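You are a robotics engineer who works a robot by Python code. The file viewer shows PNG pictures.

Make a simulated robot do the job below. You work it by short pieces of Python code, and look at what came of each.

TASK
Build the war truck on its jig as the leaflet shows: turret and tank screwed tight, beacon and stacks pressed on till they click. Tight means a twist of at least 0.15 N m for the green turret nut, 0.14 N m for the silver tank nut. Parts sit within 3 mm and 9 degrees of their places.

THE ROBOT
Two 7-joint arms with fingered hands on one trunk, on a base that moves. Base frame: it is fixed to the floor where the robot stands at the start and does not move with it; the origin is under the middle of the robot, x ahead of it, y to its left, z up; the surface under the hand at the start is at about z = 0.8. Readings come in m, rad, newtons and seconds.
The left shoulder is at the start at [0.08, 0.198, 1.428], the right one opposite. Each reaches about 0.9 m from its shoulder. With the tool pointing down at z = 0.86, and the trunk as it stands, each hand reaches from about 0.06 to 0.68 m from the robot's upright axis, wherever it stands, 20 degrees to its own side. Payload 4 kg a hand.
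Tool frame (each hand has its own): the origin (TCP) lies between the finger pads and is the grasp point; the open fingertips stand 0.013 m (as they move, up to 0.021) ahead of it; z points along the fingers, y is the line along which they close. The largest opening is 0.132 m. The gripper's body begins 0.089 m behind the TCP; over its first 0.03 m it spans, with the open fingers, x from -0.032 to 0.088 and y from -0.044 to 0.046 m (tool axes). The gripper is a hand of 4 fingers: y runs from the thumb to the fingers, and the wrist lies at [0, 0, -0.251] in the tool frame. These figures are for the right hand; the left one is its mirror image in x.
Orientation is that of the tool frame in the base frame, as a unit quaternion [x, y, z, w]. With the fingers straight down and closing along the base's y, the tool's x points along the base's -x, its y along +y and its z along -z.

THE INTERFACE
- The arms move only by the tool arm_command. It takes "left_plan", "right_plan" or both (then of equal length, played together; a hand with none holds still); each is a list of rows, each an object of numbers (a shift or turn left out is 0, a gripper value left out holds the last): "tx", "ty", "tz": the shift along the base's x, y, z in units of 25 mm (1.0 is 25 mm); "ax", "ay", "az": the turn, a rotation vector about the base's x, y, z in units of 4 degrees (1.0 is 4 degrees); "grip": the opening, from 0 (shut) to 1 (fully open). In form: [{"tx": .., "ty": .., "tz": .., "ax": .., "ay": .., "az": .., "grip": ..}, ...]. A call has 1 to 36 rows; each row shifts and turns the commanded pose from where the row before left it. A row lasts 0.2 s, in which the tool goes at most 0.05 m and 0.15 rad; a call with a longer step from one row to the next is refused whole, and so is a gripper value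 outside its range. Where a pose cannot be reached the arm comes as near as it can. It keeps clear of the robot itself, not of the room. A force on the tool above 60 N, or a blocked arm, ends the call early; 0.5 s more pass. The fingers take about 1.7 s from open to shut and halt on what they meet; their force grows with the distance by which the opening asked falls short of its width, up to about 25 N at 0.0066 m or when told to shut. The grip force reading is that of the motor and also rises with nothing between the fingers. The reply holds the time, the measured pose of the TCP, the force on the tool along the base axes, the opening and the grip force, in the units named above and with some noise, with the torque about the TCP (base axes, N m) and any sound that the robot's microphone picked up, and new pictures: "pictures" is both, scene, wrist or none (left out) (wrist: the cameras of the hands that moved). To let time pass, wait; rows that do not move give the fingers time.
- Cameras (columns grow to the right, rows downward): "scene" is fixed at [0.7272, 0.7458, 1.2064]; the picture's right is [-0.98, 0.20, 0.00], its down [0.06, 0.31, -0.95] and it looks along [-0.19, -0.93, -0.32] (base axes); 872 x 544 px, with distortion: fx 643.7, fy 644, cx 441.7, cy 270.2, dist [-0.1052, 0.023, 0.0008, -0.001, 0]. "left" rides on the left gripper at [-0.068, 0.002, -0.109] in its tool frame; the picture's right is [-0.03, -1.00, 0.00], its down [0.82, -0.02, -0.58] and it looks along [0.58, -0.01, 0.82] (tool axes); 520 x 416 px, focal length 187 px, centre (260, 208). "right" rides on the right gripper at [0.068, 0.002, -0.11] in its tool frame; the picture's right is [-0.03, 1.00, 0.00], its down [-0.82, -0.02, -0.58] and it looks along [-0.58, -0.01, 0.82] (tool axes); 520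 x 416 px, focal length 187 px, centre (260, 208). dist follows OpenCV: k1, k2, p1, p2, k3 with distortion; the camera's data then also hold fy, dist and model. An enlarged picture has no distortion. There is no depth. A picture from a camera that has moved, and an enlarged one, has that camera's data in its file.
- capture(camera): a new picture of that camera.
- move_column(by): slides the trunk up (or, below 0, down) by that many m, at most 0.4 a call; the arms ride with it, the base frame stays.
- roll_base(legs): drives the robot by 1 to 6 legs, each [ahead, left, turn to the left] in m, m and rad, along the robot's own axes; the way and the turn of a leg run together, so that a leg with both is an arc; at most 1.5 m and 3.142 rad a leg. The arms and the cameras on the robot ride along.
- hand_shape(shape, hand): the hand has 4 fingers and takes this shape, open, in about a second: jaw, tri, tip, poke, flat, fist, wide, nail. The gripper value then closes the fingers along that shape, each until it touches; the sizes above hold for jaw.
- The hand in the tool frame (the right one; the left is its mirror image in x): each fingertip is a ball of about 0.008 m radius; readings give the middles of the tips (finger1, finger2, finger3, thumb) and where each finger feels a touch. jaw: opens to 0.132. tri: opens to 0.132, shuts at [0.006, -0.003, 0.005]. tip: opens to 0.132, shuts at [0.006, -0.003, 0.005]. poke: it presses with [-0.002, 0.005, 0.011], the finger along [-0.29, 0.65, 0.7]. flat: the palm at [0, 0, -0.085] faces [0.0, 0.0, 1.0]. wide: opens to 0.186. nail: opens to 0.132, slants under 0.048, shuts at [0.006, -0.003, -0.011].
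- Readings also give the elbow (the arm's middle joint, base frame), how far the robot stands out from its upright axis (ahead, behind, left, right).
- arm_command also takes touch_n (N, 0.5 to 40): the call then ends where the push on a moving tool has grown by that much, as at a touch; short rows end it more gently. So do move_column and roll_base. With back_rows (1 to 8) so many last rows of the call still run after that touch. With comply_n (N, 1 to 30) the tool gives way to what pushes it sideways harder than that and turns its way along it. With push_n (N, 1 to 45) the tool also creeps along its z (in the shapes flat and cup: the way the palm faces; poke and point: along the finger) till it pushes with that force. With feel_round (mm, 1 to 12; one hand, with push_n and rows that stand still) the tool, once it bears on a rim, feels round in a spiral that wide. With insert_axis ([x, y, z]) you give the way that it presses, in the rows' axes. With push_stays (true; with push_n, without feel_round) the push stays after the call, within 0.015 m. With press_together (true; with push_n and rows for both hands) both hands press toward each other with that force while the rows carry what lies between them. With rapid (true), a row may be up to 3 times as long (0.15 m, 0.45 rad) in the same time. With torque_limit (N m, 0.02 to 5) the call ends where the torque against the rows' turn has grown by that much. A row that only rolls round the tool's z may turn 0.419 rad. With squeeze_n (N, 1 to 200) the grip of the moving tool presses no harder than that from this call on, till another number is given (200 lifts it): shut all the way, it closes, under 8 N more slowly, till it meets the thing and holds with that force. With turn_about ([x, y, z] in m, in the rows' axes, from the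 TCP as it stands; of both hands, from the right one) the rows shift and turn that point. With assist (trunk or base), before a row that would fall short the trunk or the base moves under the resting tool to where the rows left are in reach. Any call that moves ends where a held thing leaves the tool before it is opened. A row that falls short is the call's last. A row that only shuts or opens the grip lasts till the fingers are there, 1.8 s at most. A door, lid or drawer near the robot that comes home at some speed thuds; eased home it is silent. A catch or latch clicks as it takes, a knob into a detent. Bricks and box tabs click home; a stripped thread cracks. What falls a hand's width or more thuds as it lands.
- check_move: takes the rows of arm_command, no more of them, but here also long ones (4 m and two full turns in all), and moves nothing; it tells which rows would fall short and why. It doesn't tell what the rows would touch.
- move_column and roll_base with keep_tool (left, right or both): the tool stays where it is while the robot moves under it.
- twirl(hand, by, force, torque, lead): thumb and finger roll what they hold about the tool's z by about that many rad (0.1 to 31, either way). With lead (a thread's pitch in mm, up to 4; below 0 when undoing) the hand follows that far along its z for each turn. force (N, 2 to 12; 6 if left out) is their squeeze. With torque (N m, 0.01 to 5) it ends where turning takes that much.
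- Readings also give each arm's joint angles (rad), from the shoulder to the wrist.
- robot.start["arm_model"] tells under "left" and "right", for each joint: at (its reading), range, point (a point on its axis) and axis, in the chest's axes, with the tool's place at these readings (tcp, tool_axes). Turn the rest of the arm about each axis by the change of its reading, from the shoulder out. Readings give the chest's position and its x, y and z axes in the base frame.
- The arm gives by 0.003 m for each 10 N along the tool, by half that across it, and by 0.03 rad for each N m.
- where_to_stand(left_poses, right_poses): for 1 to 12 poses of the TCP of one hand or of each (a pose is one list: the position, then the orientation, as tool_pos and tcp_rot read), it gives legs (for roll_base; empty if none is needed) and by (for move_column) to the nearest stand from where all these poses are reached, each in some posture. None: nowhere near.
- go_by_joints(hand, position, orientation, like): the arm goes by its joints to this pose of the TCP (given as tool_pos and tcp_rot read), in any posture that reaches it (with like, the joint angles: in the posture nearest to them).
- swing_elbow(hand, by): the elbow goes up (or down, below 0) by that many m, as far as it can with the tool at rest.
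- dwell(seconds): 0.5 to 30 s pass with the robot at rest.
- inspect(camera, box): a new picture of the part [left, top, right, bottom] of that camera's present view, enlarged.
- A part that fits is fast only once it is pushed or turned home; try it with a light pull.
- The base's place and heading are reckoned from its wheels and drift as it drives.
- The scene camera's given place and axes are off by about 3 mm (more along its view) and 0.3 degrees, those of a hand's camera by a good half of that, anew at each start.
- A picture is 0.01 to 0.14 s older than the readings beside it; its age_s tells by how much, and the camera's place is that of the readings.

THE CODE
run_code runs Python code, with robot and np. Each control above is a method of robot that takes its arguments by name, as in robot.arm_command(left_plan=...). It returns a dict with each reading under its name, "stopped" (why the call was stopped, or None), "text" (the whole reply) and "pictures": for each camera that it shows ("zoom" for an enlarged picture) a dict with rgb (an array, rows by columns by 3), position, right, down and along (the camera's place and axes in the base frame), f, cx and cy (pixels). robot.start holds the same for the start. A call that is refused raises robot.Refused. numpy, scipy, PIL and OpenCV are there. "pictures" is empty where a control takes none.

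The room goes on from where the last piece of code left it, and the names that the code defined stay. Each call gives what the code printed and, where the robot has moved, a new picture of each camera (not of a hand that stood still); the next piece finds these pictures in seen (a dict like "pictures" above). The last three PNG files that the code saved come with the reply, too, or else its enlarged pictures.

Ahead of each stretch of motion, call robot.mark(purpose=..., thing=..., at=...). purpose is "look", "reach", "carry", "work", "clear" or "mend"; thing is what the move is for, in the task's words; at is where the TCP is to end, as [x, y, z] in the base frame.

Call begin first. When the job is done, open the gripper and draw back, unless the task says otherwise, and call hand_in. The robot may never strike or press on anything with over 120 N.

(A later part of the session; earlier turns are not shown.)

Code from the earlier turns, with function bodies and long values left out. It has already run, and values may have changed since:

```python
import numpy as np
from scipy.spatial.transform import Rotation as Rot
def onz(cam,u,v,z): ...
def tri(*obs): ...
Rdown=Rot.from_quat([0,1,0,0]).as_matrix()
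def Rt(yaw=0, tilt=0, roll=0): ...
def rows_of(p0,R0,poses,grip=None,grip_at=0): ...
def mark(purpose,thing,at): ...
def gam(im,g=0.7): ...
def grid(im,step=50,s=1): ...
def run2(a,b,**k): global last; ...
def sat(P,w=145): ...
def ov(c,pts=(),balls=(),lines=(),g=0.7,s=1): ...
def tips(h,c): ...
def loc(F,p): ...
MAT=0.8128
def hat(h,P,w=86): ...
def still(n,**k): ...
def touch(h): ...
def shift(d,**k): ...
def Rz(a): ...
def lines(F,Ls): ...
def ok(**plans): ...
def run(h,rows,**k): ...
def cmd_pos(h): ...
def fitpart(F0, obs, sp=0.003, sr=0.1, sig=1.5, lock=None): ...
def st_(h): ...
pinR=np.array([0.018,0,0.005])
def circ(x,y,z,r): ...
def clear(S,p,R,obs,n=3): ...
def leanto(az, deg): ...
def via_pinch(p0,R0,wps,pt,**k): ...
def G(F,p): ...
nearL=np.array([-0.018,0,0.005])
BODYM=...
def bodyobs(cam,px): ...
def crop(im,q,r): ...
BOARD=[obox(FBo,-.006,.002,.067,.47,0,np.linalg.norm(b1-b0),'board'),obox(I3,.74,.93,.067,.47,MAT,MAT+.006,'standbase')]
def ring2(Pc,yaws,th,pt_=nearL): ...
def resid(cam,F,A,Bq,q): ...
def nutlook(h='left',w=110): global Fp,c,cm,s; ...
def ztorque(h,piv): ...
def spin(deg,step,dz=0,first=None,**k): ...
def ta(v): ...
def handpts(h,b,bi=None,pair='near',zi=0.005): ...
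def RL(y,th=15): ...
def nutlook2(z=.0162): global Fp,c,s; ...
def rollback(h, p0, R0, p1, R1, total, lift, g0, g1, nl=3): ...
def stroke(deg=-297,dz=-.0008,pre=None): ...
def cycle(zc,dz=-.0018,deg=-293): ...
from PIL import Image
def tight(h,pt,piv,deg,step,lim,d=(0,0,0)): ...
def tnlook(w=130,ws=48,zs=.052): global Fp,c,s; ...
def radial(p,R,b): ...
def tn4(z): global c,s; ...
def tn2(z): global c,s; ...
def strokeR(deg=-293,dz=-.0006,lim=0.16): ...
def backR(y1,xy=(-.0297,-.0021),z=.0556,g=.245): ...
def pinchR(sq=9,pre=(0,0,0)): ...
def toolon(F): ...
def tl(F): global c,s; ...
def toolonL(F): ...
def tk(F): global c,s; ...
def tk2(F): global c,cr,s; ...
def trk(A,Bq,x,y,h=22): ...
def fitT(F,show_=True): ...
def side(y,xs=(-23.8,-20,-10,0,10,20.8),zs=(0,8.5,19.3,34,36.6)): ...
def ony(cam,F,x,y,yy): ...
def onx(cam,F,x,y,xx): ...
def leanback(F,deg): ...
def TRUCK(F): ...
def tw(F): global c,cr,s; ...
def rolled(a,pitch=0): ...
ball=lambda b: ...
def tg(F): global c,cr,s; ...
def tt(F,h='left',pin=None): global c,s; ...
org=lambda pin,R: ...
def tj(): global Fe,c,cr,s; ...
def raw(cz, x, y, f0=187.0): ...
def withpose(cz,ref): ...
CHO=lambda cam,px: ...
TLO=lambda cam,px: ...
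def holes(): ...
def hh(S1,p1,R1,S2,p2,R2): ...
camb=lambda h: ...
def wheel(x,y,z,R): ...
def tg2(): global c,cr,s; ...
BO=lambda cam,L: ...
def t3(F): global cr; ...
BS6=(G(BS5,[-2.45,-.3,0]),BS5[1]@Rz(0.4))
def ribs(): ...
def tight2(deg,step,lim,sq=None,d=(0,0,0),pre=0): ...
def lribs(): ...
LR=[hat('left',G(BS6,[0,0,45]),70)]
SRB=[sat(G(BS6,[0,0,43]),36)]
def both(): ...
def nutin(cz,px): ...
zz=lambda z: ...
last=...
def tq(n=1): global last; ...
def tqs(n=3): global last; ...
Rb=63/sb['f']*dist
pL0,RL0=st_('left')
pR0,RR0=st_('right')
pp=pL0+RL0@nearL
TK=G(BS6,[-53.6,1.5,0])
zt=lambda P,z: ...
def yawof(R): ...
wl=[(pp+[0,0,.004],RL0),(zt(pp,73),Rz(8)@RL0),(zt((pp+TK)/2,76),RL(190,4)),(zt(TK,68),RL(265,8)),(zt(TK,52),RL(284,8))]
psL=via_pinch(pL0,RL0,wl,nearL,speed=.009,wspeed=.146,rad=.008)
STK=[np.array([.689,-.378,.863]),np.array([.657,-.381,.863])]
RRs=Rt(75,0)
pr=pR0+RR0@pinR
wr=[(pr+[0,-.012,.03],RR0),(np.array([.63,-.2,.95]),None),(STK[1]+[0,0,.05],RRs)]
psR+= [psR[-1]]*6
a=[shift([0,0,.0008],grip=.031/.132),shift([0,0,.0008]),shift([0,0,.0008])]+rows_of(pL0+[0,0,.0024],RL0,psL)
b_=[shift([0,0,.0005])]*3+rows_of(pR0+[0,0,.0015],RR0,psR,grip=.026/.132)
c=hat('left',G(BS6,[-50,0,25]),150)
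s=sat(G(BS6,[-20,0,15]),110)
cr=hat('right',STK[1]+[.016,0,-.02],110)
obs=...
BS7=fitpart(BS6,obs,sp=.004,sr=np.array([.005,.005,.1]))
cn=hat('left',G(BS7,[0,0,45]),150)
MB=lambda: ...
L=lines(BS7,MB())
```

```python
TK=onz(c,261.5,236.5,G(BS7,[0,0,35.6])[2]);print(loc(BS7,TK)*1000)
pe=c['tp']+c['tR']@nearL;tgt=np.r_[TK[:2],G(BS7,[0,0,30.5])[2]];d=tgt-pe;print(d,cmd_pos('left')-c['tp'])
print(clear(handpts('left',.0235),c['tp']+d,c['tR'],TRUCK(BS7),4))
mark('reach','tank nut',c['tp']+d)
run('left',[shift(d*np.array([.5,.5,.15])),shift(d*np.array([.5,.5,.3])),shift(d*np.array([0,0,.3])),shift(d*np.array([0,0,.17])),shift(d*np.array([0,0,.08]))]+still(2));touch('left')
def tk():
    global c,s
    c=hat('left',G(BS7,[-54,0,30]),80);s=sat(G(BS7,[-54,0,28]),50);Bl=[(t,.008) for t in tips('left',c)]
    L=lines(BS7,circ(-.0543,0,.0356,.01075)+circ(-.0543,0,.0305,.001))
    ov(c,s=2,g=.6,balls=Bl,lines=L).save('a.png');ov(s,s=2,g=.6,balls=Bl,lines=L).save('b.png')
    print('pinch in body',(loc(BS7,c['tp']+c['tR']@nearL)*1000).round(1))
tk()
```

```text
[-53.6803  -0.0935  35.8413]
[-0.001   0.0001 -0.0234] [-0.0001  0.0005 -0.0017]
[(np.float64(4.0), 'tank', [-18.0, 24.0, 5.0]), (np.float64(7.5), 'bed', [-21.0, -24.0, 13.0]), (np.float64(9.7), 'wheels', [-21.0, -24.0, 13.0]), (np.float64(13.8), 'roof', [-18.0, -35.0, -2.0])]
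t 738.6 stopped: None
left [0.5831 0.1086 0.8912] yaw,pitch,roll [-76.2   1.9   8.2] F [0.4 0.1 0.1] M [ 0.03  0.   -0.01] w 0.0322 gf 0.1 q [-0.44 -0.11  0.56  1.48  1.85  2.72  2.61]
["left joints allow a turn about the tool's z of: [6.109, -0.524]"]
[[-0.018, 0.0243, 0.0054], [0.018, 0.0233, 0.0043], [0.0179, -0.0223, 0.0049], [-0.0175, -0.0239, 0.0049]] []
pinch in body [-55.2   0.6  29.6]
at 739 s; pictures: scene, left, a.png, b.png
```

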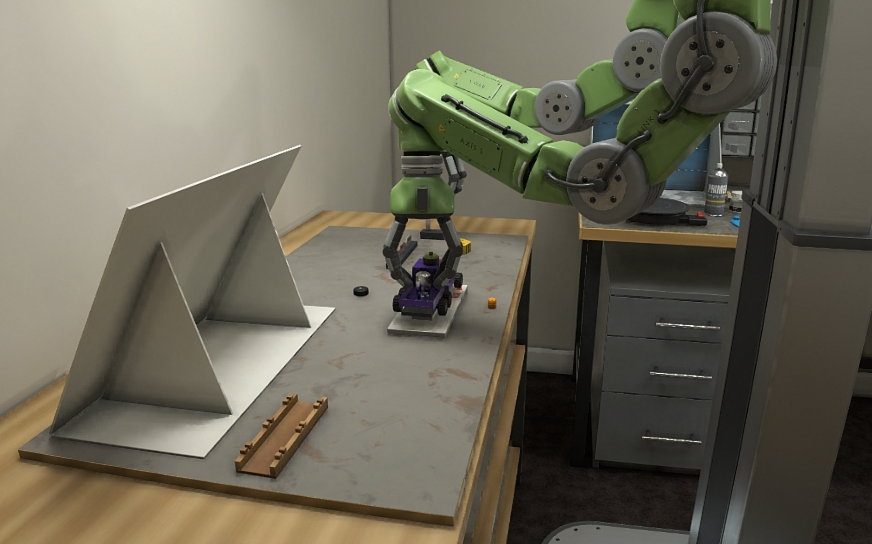

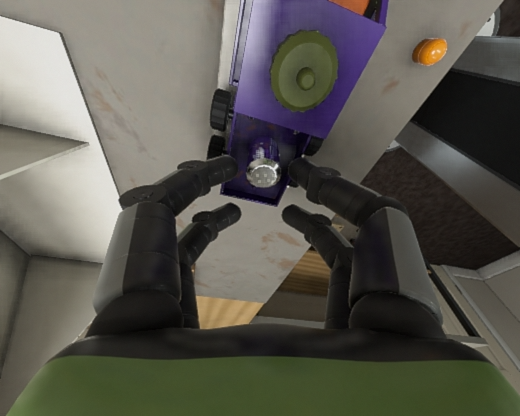

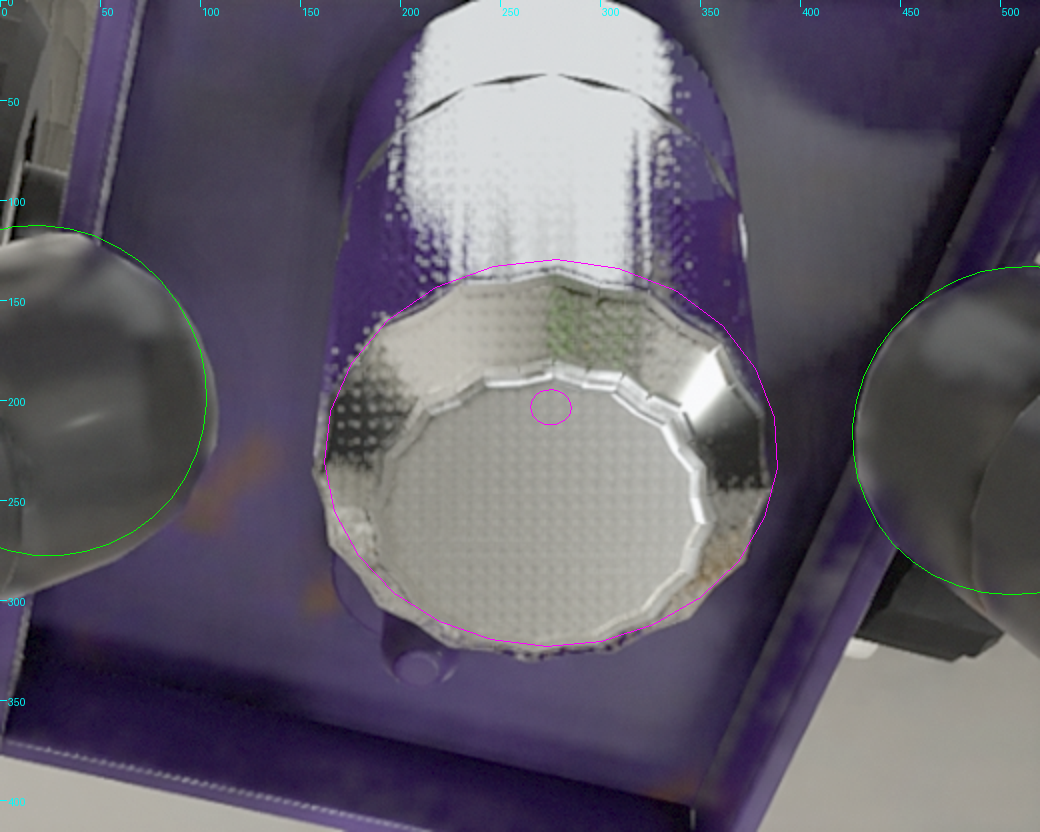

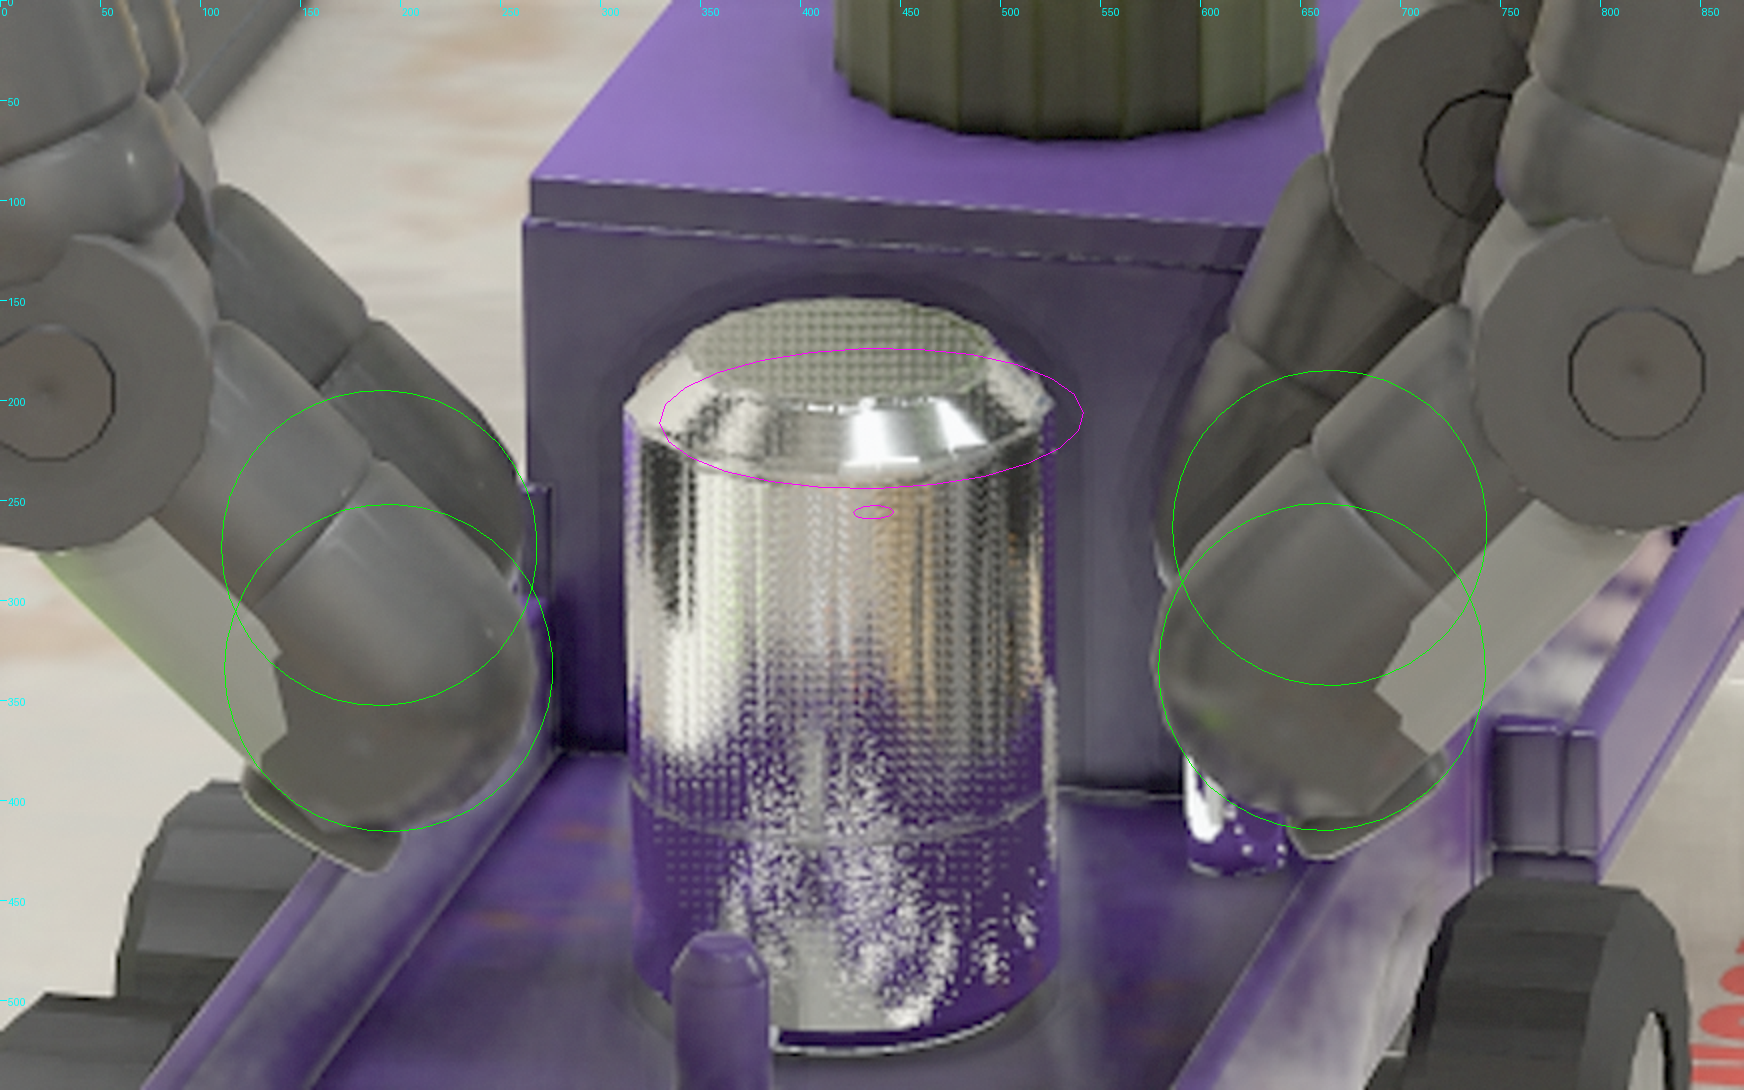

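```python
mark('work','tank nut',cmd_pos('left'))
run('left',[dict(grip=0.0)],squeeze_n=24);touch('left')
PIV=G(BS7,[-54.8,.5,30]);PT=nearL.copy();print('bias',ztorque('left',PIV))
def both2(first=False):
    LR.append(hat('left',G(BS7,[-54,0,30]),70));SRB.append(sat(G(BS7,[-54,0,24]),40))
    W=Image.new('RGB',(1744,1168))
    for i in(0,1):
        W.paste(grid(gam(LR[-2+i]['rgb'],.7),s=1).resize((780,624),Image.LANCZOS),(872*i,0));W.paste(grid(gam(SRB[-2+i]['rgb'],.7),s=1),(872*i,624))
    W.save('a.png')
both2()
T=np.array(last['left_fingertips']);assert T[0,1]-T[3,1]>.028 and np.linalg.norm(last['left_wrist_force'])<5
tight2(-12,1.5,0.19);TQ2=tqs(3);both2()
```

```text
t 739.9 stopped: None
left [0.583  0.1087 0.8912] yaw,pitch,roll [-76.2   1.9   8.2] F [-0.6 -0.2  0.9] M [ 0.01 -0.08  0.01] w 0.0164 gf 0.0 q [-0.44 -0.11  0.56  1.48  1.85  2.72  2.61]
["left joints allow a turn about the tool's z of: [6.109, -0.524]"]
[[-0.0178, 0.0185, 0.0052], [0.0179, 0.0076, 0.0047], [0.0182, -0.0114, 0.0045], [-0.0177, -0.0195, 0.0044]] []
bias 0.020424952369592464
t 743.7 stopped: None
left [0.5869 0.1084 0.8901] yaw,pitch,roll [-88.    0.3   8.1] F [1.2 0.8 0.7] M [0.05 0.   0.14] w 0.0128 gf 24.2 q [-0.45 -0.12  0.56  1.5   1.9   2.65  2.46]
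["left joints allow a turn about the tool's z of: [5.934, -0.698]"]
[[-0.019, 0.0166, 0.0036], [0.0182, 0.0037, 0.0052], [0.0177, -0.0049, 0.0044], [-0.0195, -0.0149, 0.0034]] ['left_touch: [[-0.0172, 0.0105, 0.0043], -, -, [-0.0185, -0.0116, 0.0039]]']
torque 0.12 right F [0.4 0.1 0.1]
torque at rest [0.12  0.133 0.13  0.155] 0.135 mean F [0.81, 0.67, 0.2]
at 745 s; pictures: scene, left, a.png
```

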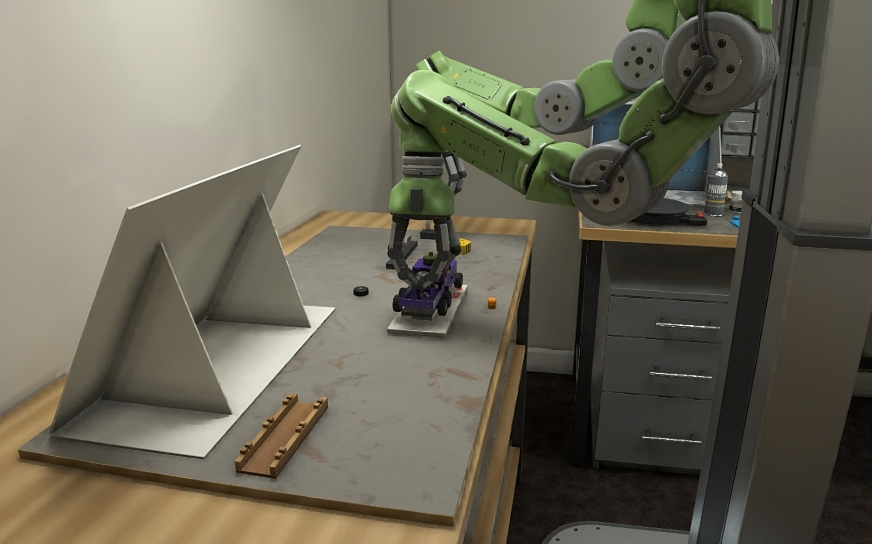

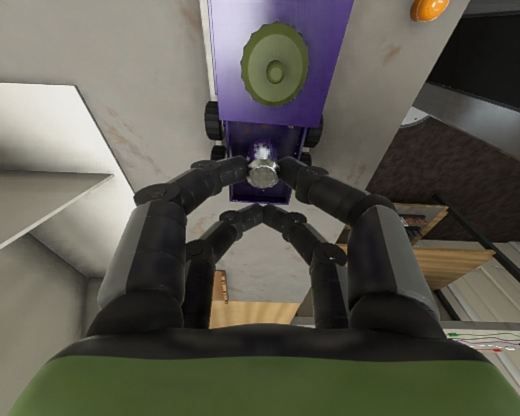

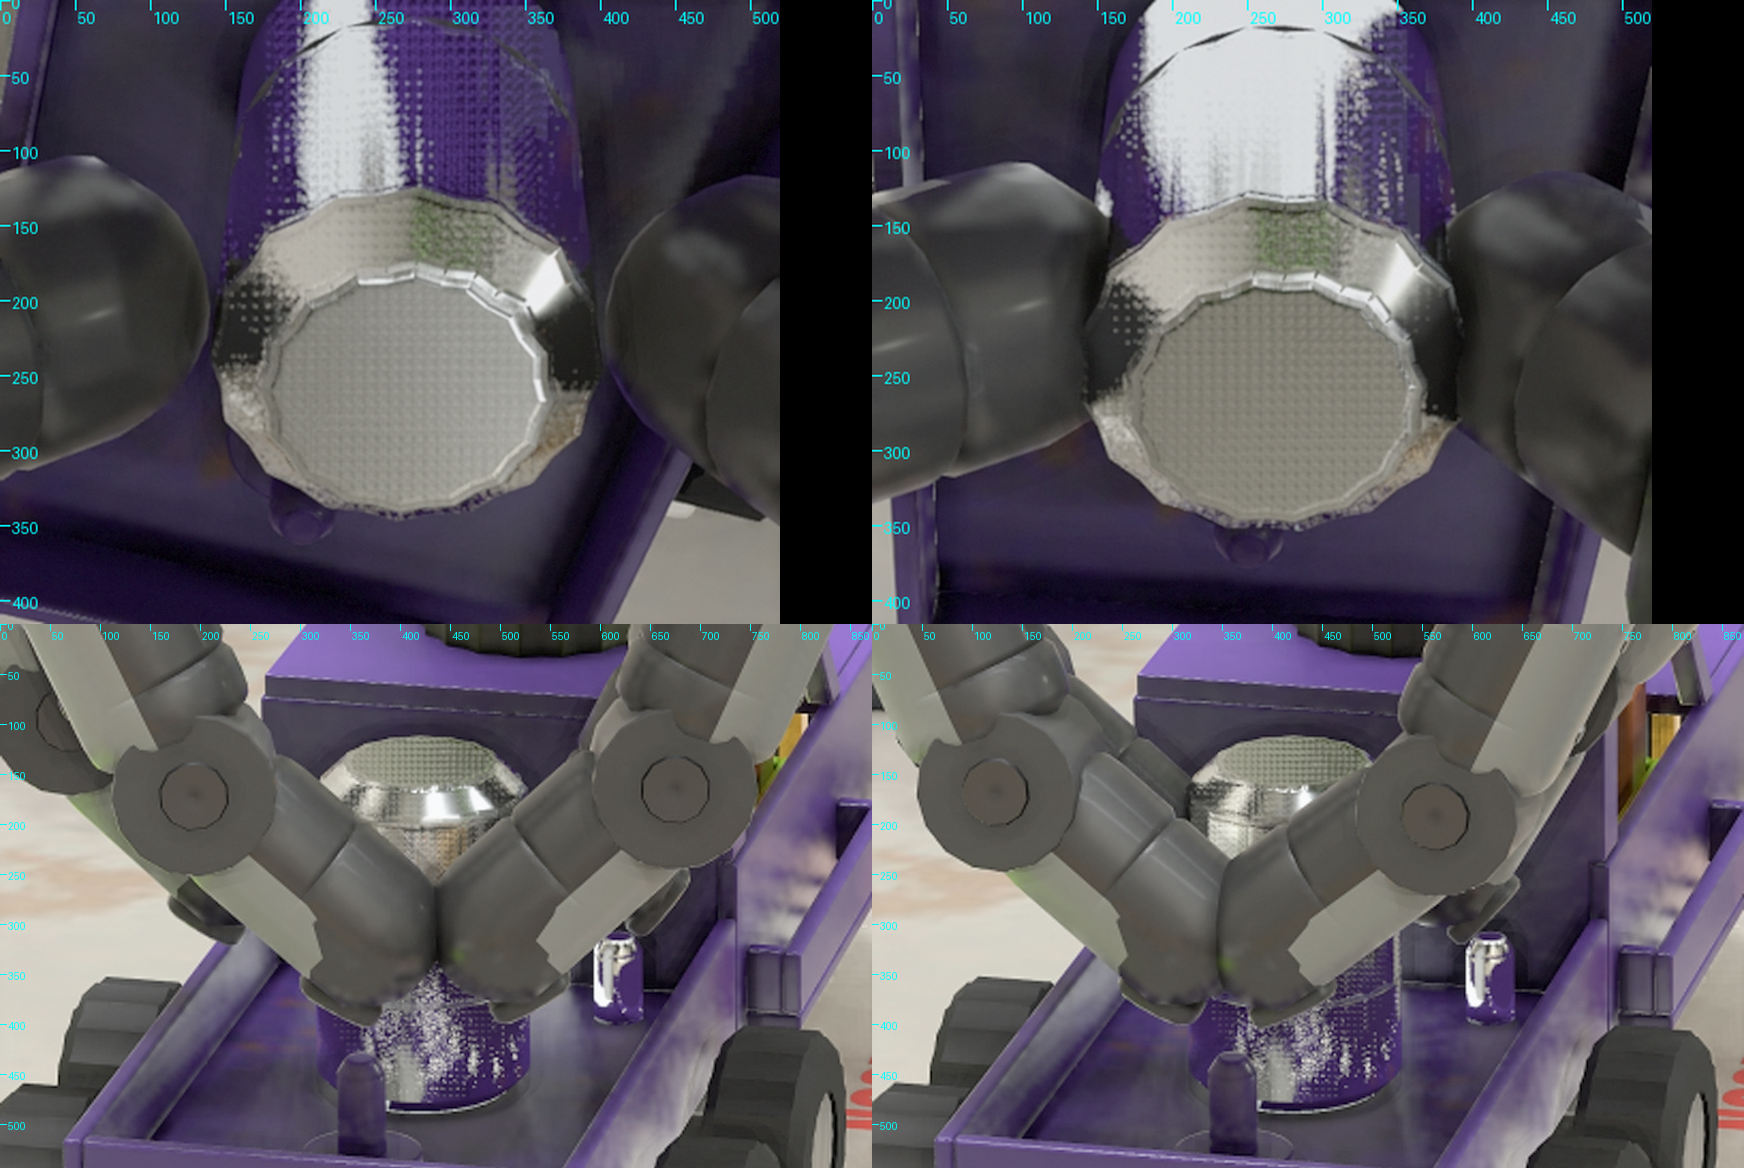

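```python
tight2(-5.5,1.1,0.1);TQ2=tqs(4);both2()
```

```text
t 746.7 stopped: None
left [0.5873 0.109  0.8906] yaw,pitch,roll [-93.3  -0.5   8.2] F [1.5 0.6 0.2] M [ 0.09 -0.05  0.22] w 0.0125 gf 24.3 q [-0.45 -0.13  0.57  1.5   1.91  2.62  2.39]
["left joints allow a turn about the tool's z of: [5.76, -0.698]"]
[[-0.019, 0.0166, 0.0036], [0.0182, 0.0037, 0.0052], [0.0177, -0.0049, 0.0044], [-0.0195, -0.0149, 0.0034]] ['left_touch: [[-0.0181, 0.0103, 0.004], -, -, [-0.0188, -0.0104, 0.0041]]']
torque 0.194 right F [-0.5 -0.3 -1.6]
torque at rest [0.194 0.178 0.161 0.142 0.171] 0.169 mean F [1.53, -0.63, -0.13]
at 749 s; pictures: scene, left, a.png
```

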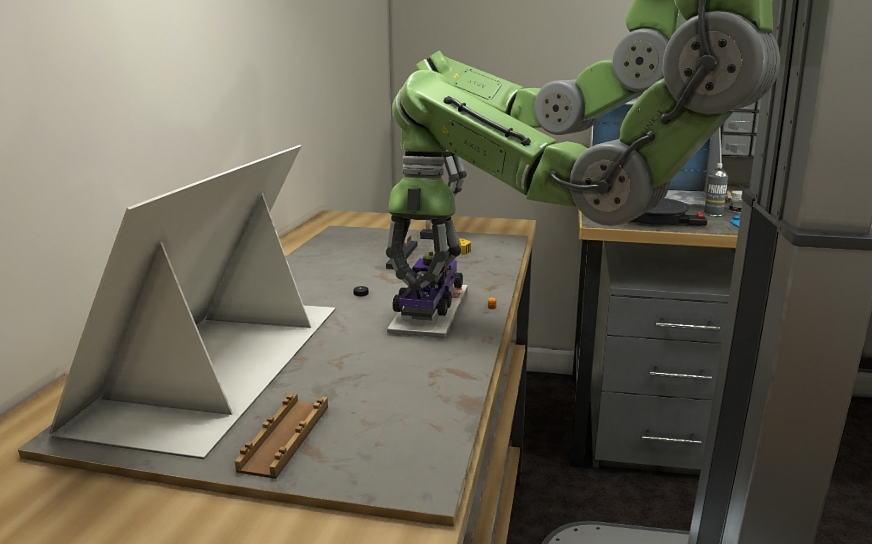

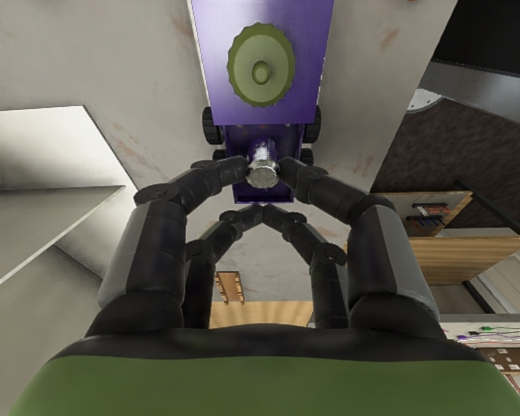

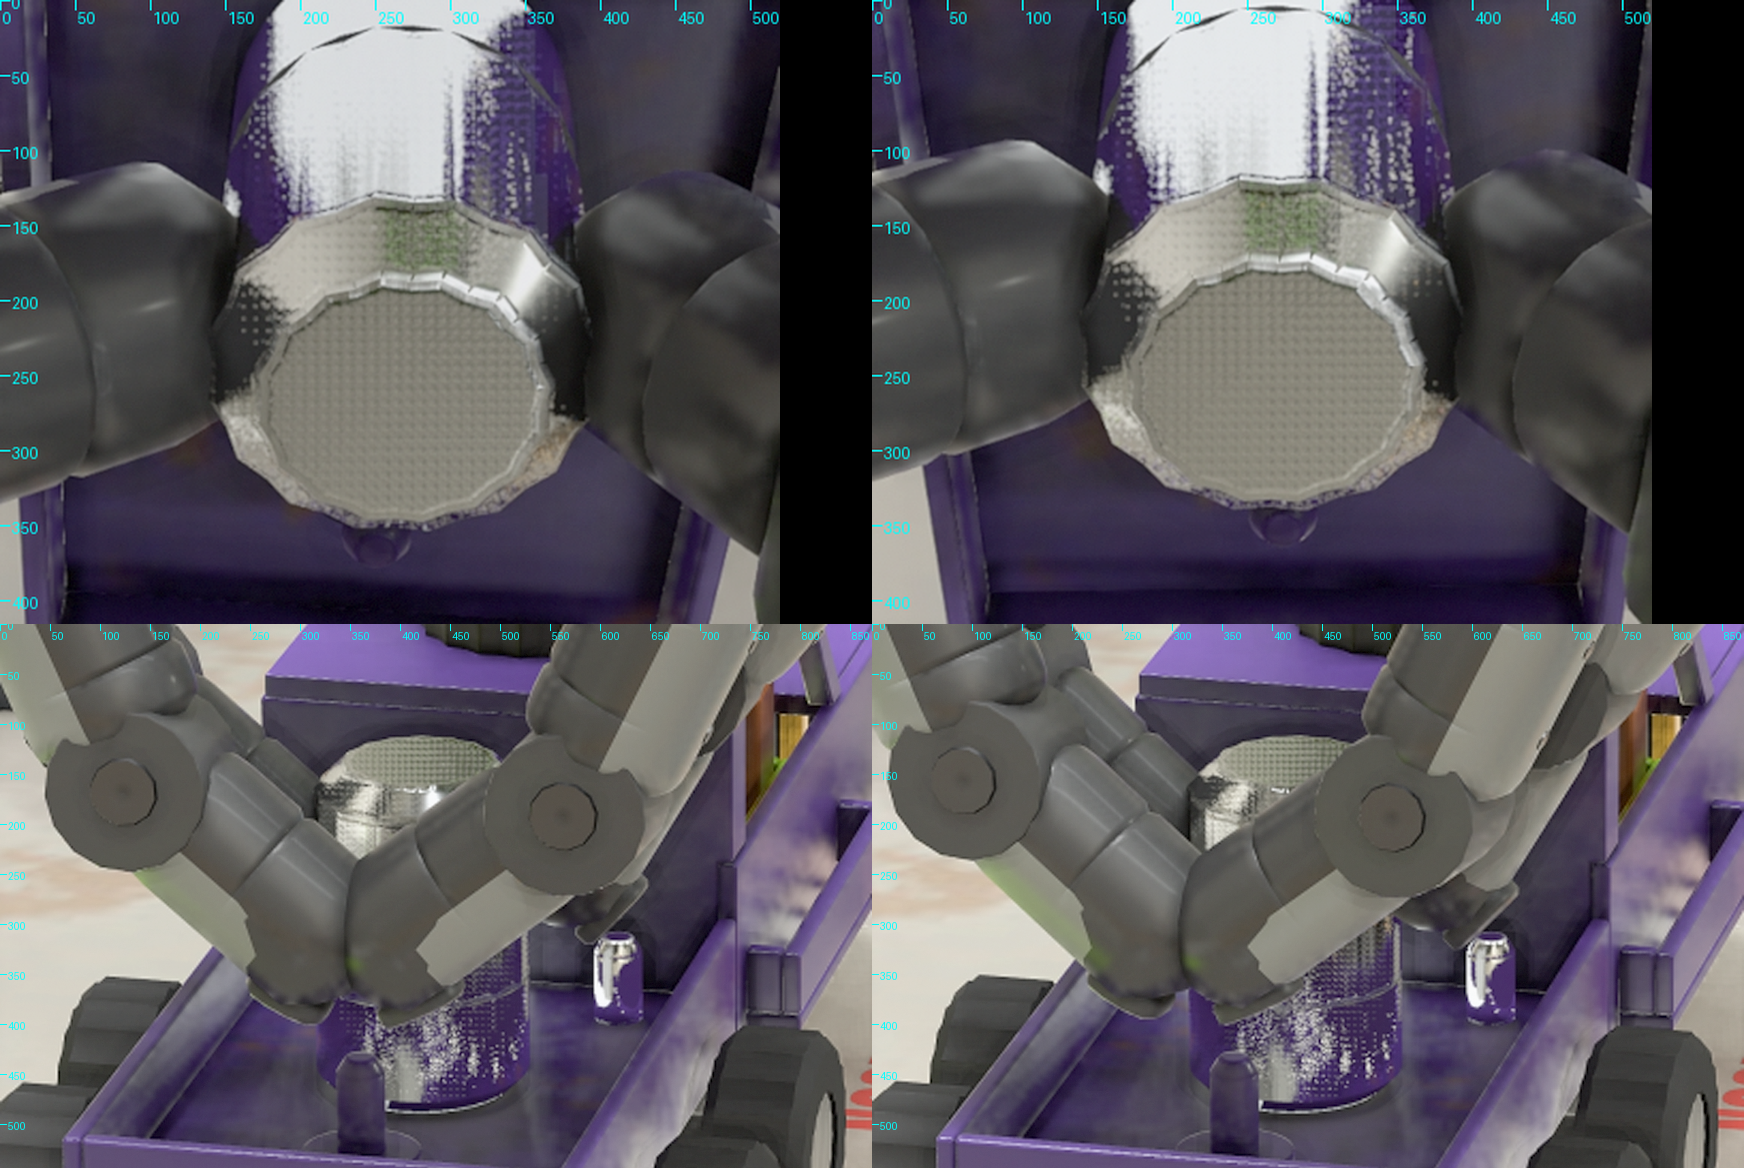

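```python
cr=hat('right',np.array([.668,-.381,.84]),100);ss=sat(np.array([.668,-.381,.84]),40)
ov(cr,s=2,g=.6).save('a.png');ov(ss,s=2,g=.5).save('b.png')
```

```text
at 749 s; pictures: a.png, b.png
```

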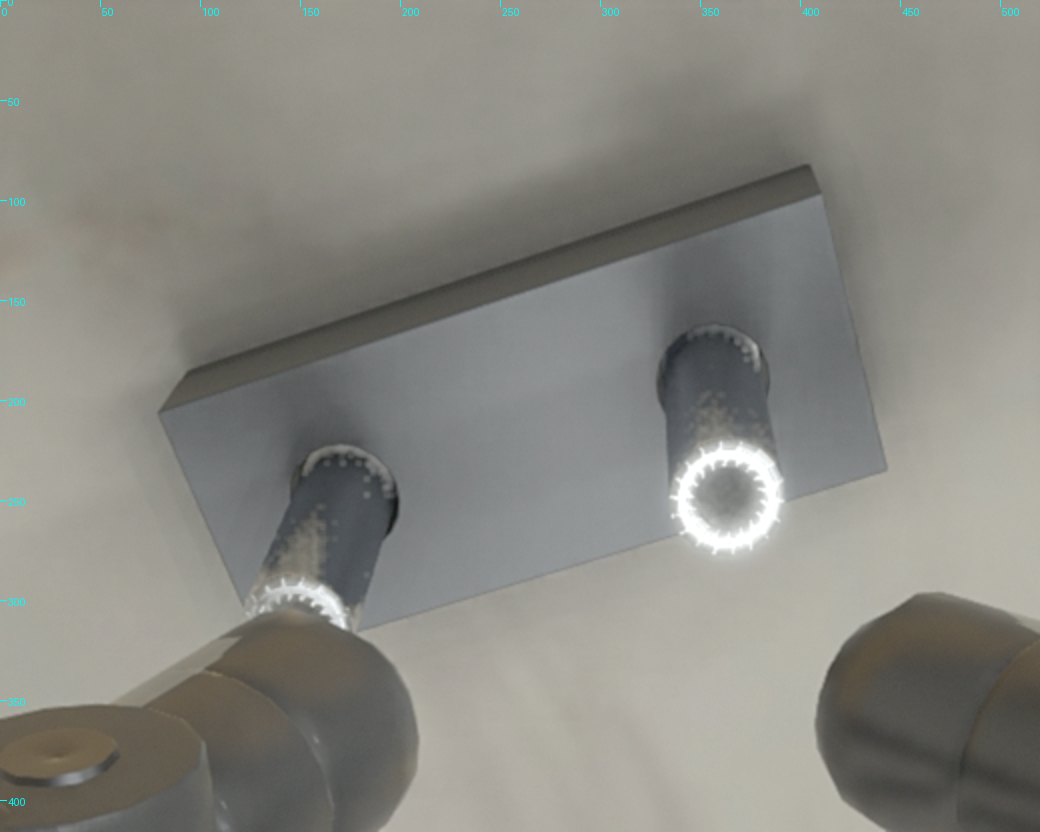

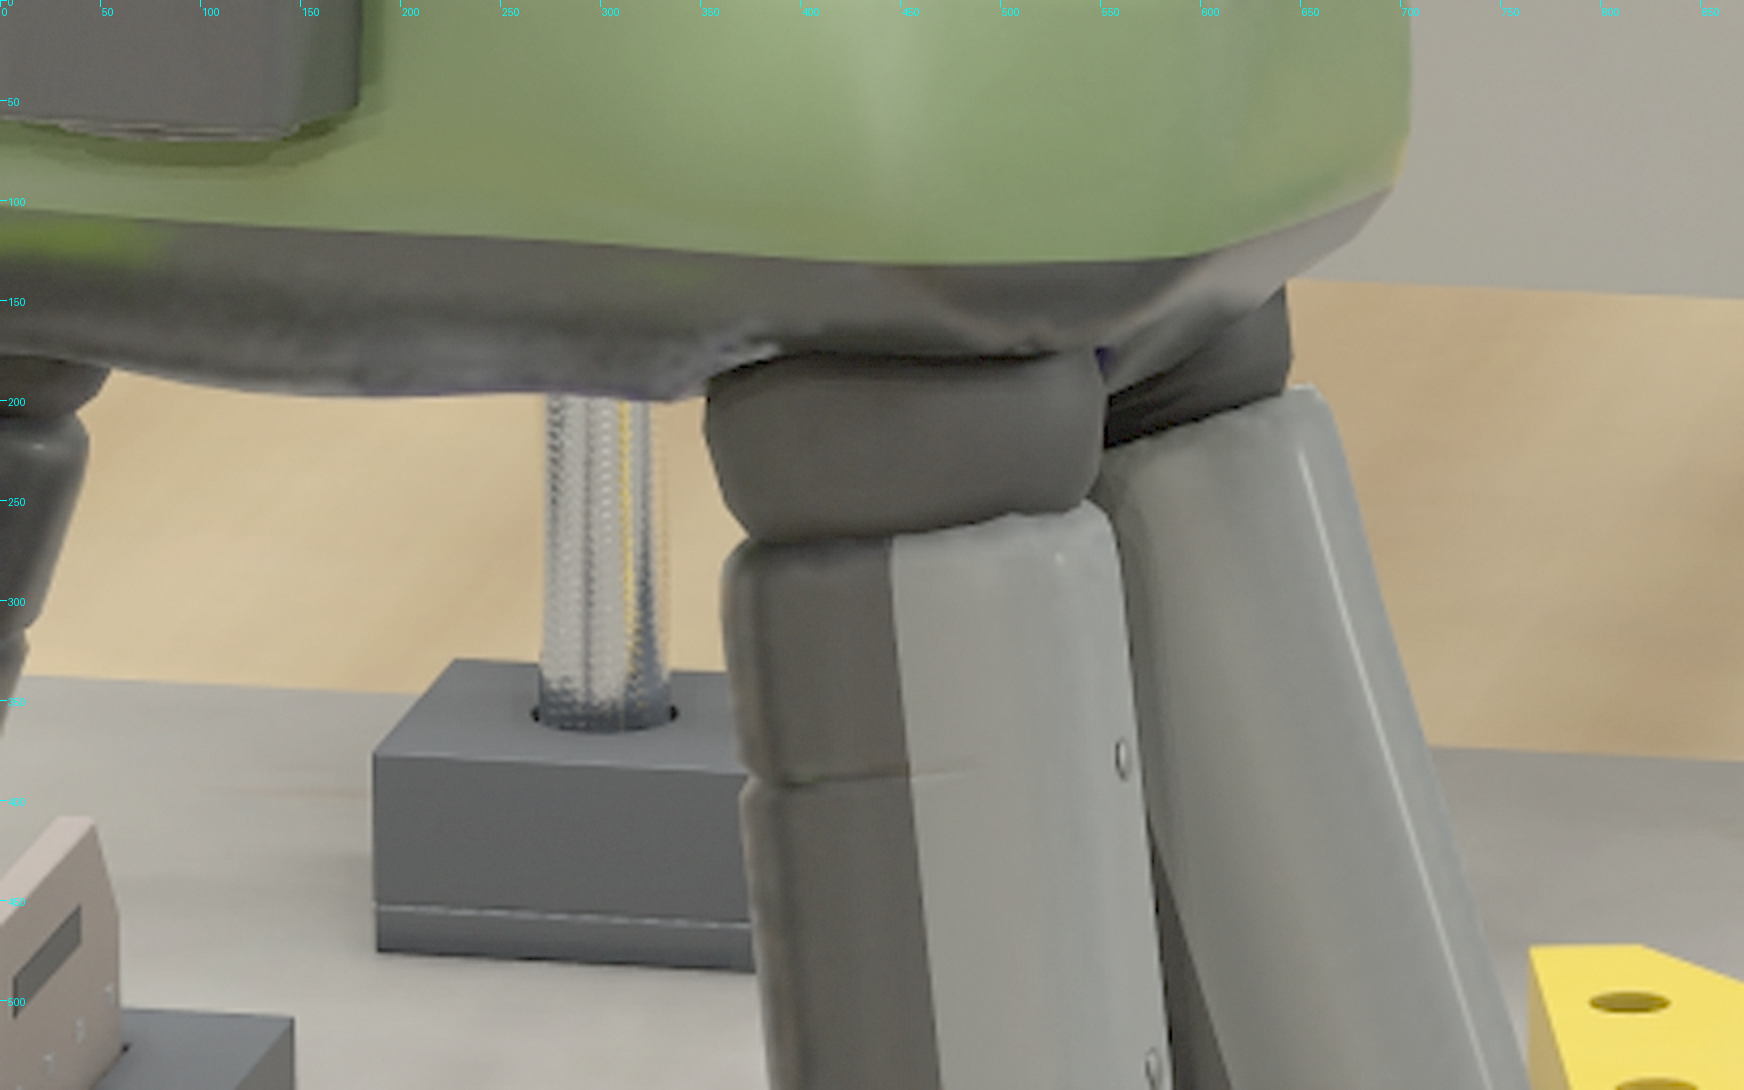

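```python
BE0=np.array([.4932,.0088,MAT])
p0,R0=st_('left');pp=p0+R0@nearL
R1=RL(188,4)
wl=[(zt(pp,62),R0),(np.array([.535,.065,.922]),RL(228,6)),(BE0+[0,.004,.075],RL(196,4)),(BE0+[0,0,.034],R1)]
ps=via_pinch(p0,R0,wl,nearL,speed=.016,wspeed=.14,rad=.02)
print(len(ps),min(clear(handpts('left',.0215),p,R,TRUCK(BS7),1)[0] for p,R in ps[3:]),clear(handpts('left',.0215),ps[-1][0]-[0,0,.023],R1,TRUCK(BS7),2))
rows=[dict(grip=.027/.132),dict(tx=0.)]+rows_of(p0,R0,ps)+still(1)
mark('reach','beacon',ps[-1][0])
run('left',rows,squeeze_n=4);touch('left')
cb=hat('left',BE0+[0,0,.008],60);sb=sat(BE0+[0,0,.02],50);ss=sat(np.array([.668,-.381,.84]),40)
FB=(BE0,np.eye(3));L=lines(FB,circ(0,0,0,Rb)+circ(0,0,.008,Rb)+circ(0,0,.013,Rb)+circ(0,0,.017,.001));Bl=[(t,.008) for t in tips('left',cb)]
ov(cb,g=.6,s=2,lines=L,balls=Bl).save('a.png');ov(sb,g=.6,s=2,lines=L,balls=Bl).save('b.png');ov(ss,s=2,g=.5).save('c.png')
```

```text
16 (np.float64(1.0), 'fwheels', [18.0, 38.0, -6.0]) [(np.float64(1.2), 'fwheels', [18.0, 40.0, -11.0]), (np.float64(14.0), 'wheels', [18.0, -44.0, -20.0])]
t 753.6 stopped: None
left [0.5092 0.01   0.8532] yaw,pitch,roll [-172.1   -3.6    0.6] F [0.3 0.1 1.2] M [-0.01 -0.03 -0.06] w 0.0273 gf 0.1 q [-0.74 -0.28  0.57  1.56  2.27  2.26  1.62]
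["left joints allow a turn about the tool's z of: [4.887, -1.396]"]
[[-0.0185, 0.0216, 0.0048], [0.0183, 0.0211, 0.0047], [0.0185, -0.0202, 0.0053], [-0.0183, -0.0209, 0.0046]] []
at 754 s; pictures: scene, left, a.png, b.png, c.png
```

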